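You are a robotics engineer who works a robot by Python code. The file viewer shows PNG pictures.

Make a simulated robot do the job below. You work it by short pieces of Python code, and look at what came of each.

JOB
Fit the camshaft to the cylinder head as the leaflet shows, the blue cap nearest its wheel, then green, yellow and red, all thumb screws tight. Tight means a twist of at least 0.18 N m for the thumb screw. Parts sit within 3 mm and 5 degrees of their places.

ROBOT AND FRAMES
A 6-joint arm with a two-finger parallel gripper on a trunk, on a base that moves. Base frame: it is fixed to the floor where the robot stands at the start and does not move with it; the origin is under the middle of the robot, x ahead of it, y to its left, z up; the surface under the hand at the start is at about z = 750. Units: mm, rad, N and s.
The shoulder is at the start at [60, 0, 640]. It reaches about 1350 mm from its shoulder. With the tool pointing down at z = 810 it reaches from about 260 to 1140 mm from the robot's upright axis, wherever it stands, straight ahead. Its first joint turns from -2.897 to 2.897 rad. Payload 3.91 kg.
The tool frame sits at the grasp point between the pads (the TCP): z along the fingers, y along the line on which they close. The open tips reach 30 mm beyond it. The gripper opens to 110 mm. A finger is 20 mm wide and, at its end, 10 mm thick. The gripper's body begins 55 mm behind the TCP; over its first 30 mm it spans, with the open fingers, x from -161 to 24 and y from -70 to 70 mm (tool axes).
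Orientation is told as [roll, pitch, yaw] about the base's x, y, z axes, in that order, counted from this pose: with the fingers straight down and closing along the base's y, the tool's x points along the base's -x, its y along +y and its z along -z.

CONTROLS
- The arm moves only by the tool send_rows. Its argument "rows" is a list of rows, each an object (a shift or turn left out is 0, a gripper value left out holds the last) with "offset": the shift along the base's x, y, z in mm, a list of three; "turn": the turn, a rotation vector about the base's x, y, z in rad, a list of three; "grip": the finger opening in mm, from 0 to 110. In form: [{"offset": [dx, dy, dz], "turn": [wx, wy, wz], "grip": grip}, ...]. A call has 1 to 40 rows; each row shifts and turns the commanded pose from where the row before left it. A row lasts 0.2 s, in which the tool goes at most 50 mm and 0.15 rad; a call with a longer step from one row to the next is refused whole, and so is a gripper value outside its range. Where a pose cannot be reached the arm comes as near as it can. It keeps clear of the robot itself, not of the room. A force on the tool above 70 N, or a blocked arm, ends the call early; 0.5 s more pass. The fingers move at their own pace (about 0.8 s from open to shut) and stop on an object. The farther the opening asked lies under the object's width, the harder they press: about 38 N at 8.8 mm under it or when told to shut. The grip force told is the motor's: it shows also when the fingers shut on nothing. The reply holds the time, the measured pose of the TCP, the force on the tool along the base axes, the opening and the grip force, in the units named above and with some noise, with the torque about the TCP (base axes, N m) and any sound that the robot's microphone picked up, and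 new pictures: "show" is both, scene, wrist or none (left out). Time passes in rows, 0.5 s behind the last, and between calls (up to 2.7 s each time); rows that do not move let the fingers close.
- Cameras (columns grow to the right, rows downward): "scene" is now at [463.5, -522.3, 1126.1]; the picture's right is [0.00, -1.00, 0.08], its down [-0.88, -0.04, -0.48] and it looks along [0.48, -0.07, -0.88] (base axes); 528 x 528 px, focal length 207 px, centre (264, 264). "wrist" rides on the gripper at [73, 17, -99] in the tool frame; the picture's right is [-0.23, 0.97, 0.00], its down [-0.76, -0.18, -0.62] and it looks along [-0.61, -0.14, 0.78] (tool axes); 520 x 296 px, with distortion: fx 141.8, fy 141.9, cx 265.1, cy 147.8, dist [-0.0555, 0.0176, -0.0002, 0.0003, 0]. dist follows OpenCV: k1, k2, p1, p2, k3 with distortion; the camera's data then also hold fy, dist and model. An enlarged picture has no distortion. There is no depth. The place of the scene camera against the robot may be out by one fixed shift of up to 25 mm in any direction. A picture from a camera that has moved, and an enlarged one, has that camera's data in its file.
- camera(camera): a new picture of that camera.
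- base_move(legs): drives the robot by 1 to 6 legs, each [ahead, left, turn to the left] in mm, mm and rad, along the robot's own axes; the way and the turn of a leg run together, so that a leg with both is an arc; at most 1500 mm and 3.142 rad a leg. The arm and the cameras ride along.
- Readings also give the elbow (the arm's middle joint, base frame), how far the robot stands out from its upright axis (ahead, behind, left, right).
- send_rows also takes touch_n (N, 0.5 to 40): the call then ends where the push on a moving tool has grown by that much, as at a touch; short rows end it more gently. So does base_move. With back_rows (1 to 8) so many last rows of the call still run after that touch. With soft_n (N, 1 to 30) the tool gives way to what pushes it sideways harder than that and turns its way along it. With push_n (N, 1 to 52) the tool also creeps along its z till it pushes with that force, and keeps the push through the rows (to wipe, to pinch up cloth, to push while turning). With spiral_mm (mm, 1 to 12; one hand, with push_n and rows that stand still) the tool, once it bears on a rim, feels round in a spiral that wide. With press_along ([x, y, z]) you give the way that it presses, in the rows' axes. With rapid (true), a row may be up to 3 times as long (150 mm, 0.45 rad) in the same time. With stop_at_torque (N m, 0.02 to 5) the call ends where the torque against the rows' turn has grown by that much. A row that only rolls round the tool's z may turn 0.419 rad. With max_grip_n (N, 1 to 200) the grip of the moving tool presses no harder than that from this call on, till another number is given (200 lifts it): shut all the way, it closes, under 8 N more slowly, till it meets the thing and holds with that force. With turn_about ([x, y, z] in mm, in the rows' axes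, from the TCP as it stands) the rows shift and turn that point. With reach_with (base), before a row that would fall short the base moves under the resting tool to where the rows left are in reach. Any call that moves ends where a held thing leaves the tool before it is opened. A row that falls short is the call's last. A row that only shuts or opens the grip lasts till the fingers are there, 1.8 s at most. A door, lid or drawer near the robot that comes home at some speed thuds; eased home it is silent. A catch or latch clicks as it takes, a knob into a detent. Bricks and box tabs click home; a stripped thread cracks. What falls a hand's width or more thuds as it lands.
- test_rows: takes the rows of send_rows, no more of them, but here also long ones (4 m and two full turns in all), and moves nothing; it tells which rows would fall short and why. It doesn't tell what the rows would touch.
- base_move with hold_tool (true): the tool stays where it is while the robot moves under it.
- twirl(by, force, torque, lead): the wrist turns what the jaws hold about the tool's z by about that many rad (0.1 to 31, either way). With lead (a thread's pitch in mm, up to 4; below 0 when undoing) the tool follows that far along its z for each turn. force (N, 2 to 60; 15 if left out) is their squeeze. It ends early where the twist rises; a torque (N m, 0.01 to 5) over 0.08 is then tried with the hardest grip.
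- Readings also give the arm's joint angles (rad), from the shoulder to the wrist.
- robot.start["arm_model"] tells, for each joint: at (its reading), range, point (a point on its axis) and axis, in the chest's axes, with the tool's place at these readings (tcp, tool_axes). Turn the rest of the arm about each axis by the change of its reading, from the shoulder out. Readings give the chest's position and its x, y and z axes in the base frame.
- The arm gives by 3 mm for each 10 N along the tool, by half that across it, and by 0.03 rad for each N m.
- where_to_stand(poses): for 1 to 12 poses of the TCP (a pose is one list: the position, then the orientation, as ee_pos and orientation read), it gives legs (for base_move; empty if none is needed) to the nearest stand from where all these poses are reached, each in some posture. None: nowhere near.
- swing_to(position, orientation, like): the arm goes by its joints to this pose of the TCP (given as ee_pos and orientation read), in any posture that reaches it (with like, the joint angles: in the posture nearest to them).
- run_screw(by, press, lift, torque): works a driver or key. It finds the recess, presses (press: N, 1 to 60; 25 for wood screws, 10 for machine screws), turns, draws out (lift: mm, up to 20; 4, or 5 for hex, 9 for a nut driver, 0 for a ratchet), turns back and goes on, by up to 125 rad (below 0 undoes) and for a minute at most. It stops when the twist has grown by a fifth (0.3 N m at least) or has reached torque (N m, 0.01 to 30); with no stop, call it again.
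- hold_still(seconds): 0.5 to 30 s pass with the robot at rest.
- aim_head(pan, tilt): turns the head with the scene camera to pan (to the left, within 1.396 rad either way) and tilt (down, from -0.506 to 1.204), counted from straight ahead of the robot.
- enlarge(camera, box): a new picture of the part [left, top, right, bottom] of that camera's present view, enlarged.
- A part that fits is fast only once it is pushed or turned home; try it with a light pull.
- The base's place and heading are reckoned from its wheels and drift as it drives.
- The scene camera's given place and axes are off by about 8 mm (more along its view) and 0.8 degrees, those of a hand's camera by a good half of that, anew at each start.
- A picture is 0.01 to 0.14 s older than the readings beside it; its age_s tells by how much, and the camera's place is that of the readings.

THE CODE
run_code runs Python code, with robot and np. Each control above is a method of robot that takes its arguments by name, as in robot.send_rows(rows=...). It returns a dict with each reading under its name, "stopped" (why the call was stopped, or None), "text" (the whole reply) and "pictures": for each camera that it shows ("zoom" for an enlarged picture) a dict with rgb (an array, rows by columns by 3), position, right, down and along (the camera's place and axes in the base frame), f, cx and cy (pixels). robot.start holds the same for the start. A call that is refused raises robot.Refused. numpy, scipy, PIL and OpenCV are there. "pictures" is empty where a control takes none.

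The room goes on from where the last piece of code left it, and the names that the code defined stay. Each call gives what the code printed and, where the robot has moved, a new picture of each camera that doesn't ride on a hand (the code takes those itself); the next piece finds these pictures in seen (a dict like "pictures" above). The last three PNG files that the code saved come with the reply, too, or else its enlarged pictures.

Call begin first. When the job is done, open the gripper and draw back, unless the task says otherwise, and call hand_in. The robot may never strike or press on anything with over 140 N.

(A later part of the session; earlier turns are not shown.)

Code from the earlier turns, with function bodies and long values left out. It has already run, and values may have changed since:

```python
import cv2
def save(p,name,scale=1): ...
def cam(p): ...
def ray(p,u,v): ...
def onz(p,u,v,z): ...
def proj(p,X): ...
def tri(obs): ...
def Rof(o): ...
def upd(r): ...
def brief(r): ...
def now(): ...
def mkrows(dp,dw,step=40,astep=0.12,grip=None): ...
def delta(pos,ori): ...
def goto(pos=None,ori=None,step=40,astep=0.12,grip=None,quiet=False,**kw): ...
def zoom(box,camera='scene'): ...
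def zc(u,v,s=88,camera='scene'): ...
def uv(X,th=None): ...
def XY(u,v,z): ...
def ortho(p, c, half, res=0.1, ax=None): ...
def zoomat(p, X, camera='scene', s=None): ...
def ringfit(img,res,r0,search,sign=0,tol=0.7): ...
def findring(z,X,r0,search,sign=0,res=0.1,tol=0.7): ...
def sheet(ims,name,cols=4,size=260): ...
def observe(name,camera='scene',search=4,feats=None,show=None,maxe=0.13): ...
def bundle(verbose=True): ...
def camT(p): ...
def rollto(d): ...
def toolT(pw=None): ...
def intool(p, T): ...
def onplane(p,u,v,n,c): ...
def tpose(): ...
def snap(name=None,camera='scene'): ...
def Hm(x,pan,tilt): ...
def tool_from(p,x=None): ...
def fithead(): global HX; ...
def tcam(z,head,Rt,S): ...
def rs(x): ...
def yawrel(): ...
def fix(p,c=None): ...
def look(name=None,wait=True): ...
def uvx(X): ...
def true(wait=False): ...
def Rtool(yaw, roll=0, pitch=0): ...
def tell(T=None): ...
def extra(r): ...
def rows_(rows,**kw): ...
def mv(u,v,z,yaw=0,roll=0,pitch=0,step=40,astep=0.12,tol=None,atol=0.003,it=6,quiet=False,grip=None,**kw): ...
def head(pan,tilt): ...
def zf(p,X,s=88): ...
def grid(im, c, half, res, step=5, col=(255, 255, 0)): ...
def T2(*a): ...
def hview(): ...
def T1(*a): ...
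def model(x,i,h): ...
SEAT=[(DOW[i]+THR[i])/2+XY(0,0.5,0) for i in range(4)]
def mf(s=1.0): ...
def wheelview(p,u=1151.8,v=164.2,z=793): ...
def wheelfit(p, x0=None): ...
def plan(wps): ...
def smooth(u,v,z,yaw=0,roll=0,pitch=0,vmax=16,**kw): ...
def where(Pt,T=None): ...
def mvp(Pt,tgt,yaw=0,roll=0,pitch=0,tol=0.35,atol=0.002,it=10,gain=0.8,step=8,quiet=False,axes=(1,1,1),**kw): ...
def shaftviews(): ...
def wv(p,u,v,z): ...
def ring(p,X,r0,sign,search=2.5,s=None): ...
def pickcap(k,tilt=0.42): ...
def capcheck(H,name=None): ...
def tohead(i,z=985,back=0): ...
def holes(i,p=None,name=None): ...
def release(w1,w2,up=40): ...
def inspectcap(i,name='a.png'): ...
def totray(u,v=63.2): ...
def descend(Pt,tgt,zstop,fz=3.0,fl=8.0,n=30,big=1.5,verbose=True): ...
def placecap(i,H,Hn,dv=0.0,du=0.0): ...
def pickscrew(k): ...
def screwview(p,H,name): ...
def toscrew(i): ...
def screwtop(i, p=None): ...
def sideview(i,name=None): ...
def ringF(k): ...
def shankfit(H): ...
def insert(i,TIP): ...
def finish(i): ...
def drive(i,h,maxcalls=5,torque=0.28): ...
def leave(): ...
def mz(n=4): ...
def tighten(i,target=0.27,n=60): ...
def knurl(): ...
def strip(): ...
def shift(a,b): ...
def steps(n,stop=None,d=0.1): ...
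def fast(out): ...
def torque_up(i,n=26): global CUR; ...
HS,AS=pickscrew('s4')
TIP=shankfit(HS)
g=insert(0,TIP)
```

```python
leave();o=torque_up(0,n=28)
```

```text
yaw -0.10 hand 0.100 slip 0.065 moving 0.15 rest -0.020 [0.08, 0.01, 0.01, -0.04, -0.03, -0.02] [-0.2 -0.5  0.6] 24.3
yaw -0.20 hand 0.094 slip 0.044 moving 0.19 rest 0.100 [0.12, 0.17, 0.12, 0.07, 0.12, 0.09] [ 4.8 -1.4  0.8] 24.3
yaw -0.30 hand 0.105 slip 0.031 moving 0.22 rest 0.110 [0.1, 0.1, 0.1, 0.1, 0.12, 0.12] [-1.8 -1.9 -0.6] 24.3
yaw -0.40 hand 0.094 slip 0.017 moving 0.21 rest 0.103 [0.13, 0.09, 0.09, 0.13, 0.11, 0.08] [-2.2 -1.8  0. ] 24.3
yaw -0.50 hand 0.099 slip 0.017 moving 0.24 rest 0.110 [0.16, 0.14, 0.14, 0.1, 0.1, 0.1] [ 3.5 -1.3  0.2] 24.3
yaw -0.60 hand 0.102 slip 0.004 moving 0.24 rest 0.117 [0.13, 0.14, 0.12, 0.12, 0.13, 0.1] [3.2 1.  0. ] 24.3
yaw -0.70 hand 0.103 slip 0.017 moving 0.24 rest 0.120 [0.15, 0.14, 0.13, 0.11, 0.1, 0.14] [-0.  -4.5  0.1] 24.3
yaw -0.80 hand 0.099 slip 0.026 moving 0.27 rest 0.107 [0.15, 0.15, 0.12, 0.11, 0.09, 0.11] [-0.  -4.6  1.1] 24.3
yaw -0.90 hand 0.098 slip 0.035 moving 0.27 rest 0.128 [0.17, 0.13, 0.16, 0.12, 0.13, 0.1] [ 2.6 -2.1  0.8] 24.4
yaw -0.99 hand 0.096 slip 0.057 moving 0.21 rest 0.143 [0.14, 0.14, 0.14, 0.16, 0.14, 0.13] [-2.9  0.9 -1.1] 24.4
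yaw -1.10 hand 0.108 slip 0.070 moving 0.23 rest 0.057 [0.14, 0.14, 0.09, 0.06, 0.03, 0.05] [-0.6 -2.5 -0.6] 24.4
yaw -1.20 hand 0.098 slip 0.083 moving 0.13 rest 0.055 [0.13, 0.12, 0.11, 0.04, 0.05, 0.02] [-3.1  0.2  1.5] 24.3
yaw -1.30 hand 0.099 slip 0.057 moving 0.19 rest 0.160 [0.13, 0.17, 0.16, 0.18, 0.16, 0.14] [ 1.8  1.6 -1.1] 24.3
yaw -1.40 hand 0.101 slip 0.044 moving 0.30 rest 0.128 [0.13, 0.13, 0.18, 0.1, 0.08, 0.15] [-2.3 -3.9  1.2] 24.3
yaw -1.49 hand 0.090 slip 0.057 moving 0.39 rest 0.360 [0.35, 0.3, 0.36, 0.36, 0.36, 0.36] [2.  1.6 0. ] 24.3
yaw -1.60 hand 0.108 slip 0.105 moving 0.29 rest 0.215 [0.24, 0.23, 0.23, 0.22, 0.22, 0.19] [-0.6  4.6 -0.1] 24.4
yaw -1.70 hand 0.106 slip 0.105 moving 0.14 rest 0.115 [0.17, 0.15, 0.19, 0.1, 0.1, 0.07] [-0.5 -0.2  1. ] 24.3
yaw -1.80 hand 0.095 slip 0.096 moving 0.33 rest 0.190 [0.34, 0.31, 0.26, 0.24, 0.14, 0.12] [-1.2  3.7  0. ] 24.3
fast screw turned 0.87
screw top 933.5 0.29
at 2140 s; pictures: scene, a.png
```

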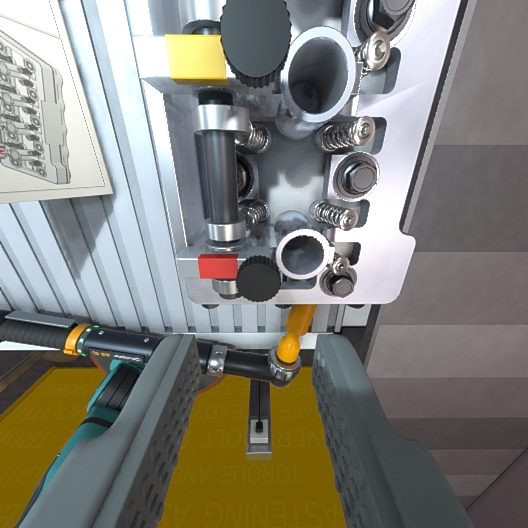

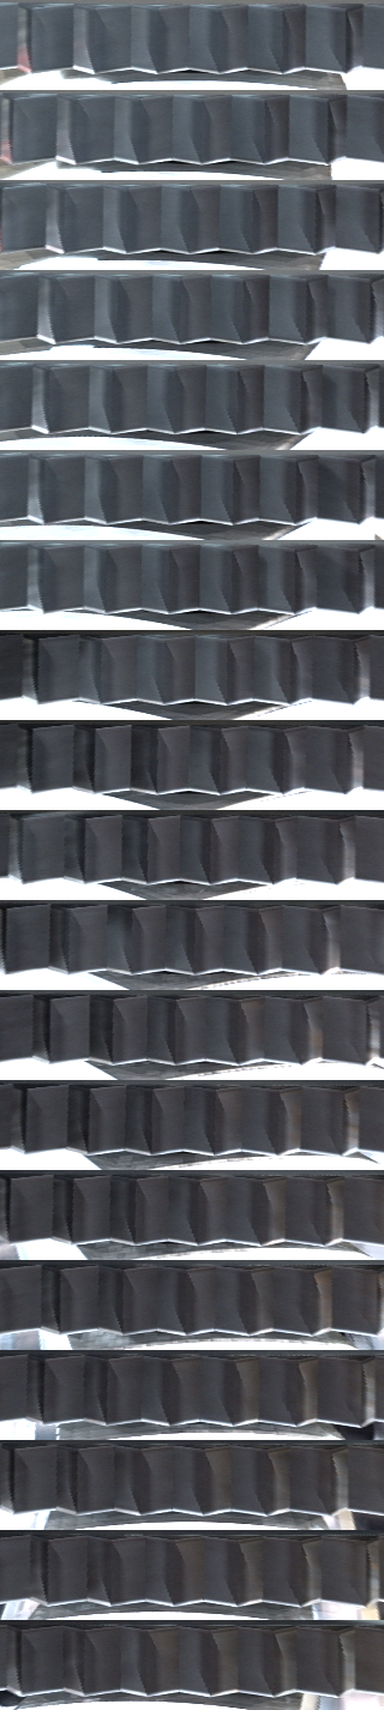

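```python
o=torque_up(1,n=8)
head(0,0);ims=[]
for i in range(4):
    c=uvx(SEAT[i]);mv(c[0]-108,c[1],1030,quiet=True);p=look();cc=SEAT[i]+[0,0,22.2];z=zf(p,cc,s=150)
    im=grid(ortho(z,cc,(44,20),0.1),cc,(44,20),0.1);cv2.rectangle(im,(140,130),(740,270),(255,0,255),1);ims.append(im)
save(np.vstack(ims[::-1]),'b.png')
head(0,-0.5);mv(520,-520,1000,quiet=True);p=look();z=zf(p,(SEAT[1]+SEAT[0])/2+[0,0,20],s=330);save(z,'c.png',2)
```

```text
yaw -0.10 hand 0.096 slip 0.087 moving 0.26 rest 0.198 [0.2, 0.23, 0.2, 0.17, 0.22, 0.2] [-0.2 -0.3 -0.9] 24.4
yaw -0.19 hand 0.096 slip 0.092 moving 0.23 rest 0.193 [0.24, 0.24, 0.19, 0.2, 0.2, 0.18] [ 1.9 -2.6 -0.3] 24.4
yaw -0.29 hand 0.096 slip 0.096 moving 0.46 rest 0.382 [0.38, 0.43, 0.43, 0.34, 0.38, 0.38] [ 2.4 -2.3 -0.1] 24.4
yaw -0.39 hand 0.103 slip 0.105 moving 0.32 rest 0.285 [0.26, 0.26, 0.3, 0.28, 0.29, 0.27] [-0.5 -3.4 -0.6] 24.5
fast screw turned 0.01
screw top 933.3 0.29
at 2188 s; pictures: scene, a.png, b.png, c.png
```

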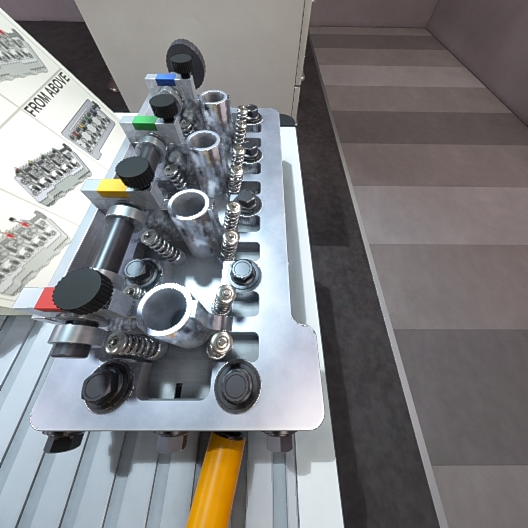

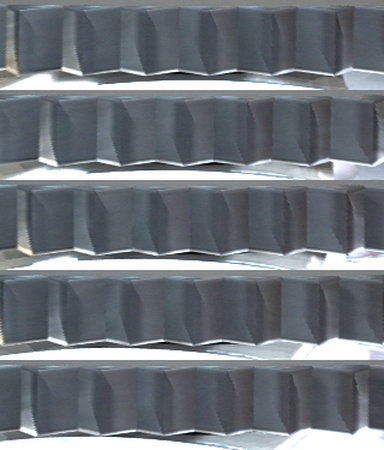

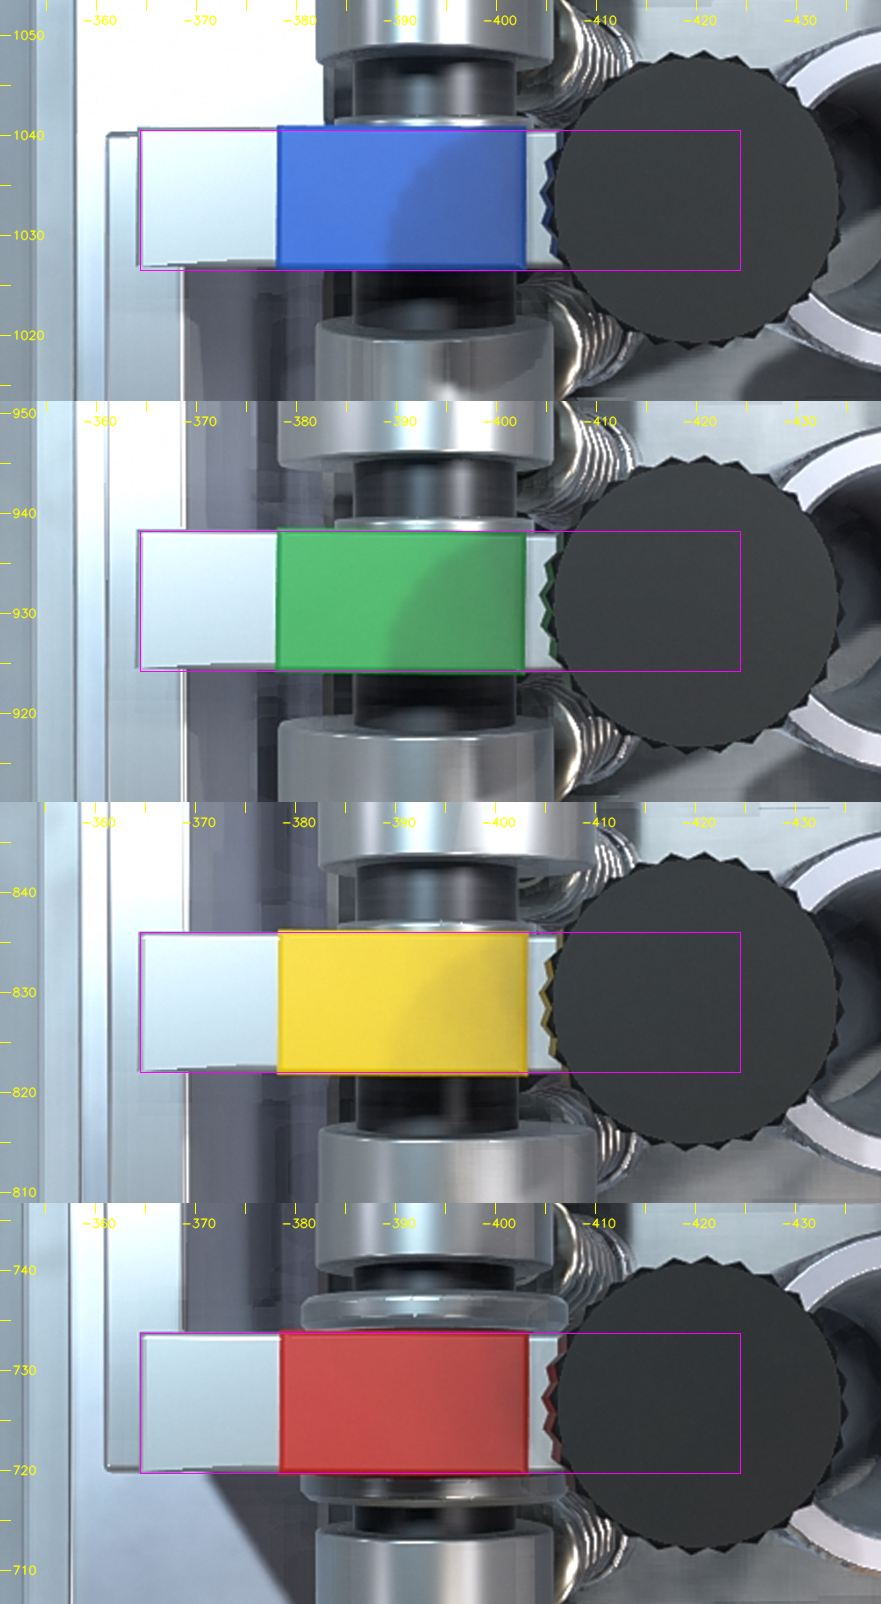

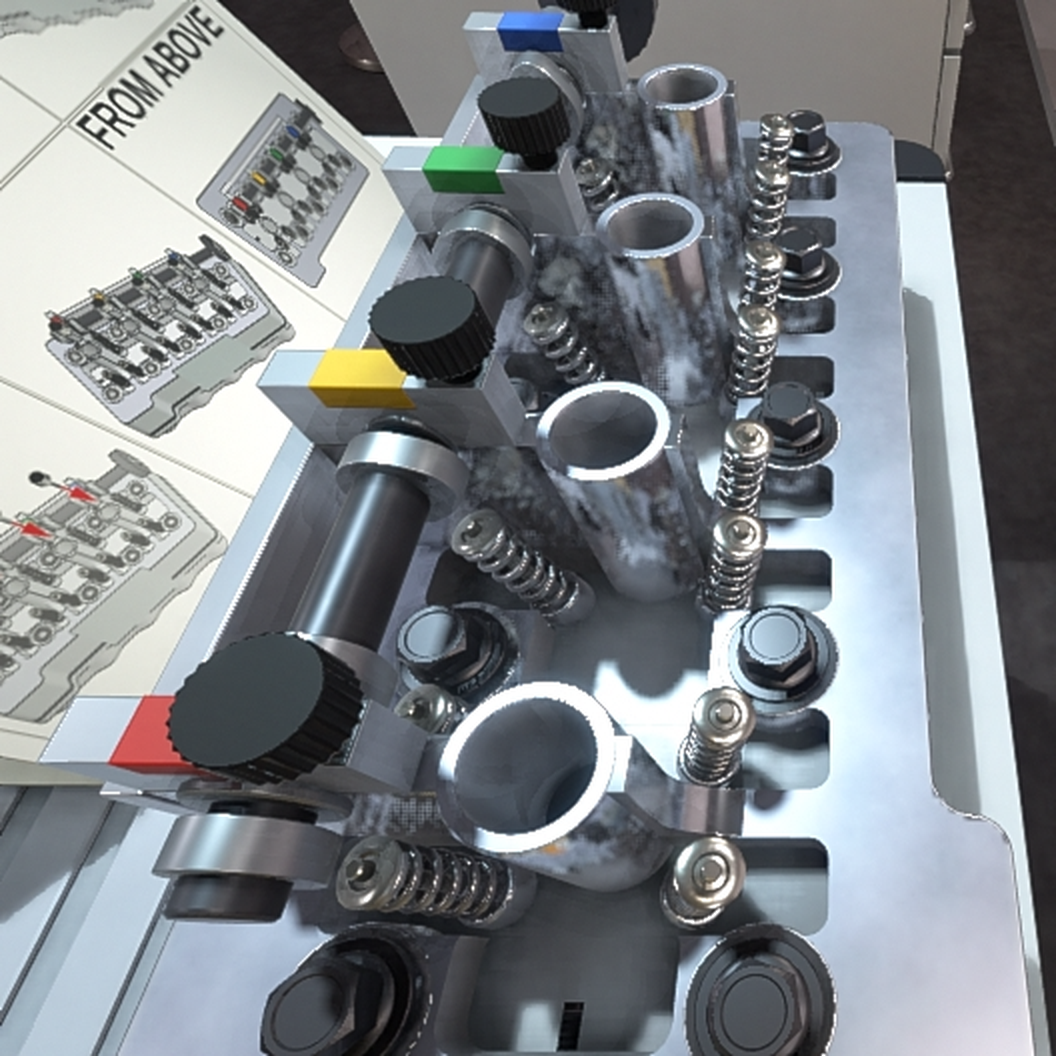

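```python
mv(520,-400,1120,quiet=True,grip=110);mv(540,-250,1180,quiet=True);head(0,-0.4);p=look();tell();save(p,'a.png',2)
```

```text
TCP [ 540.18 -251.95 1180.47] yaw,roll,pitch [ 0.0023  0.0044 -0.003 ] F [ 0.1 -0.3  0.2] M [0.   0.01 0.01] w 109.3 gf 0.0 t 2192.4
at 2192 s; pictures: scene, a.png
```

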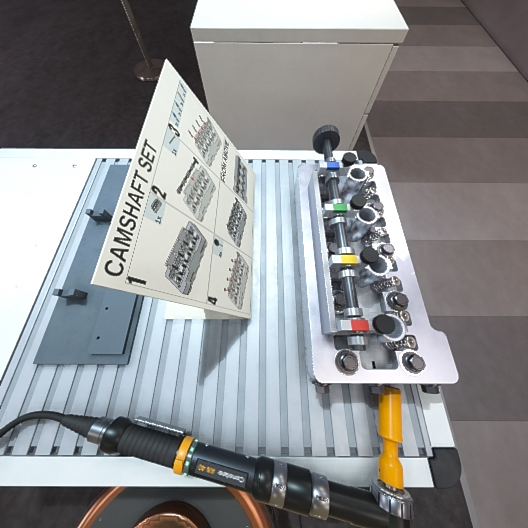

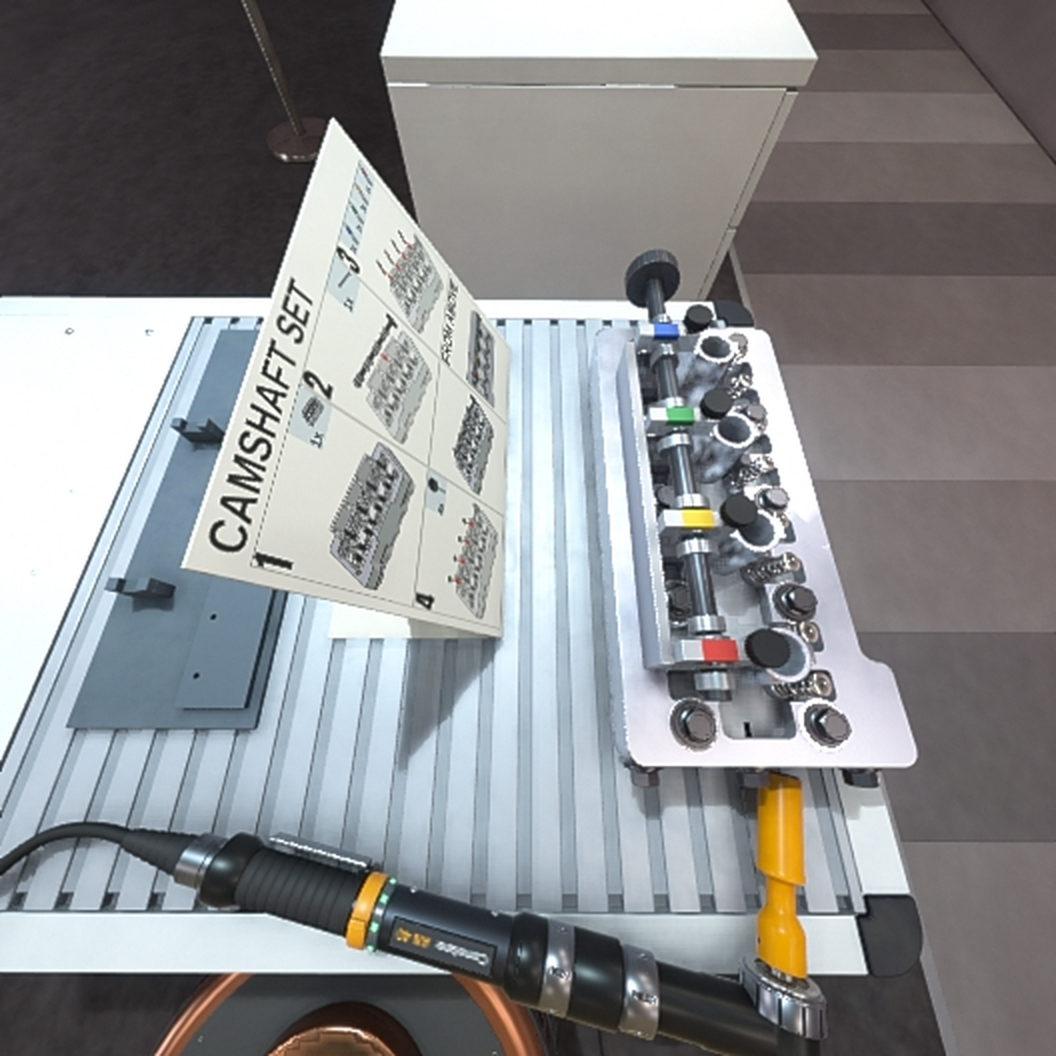

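Request:
hand_in()

```text
Handed in.
```

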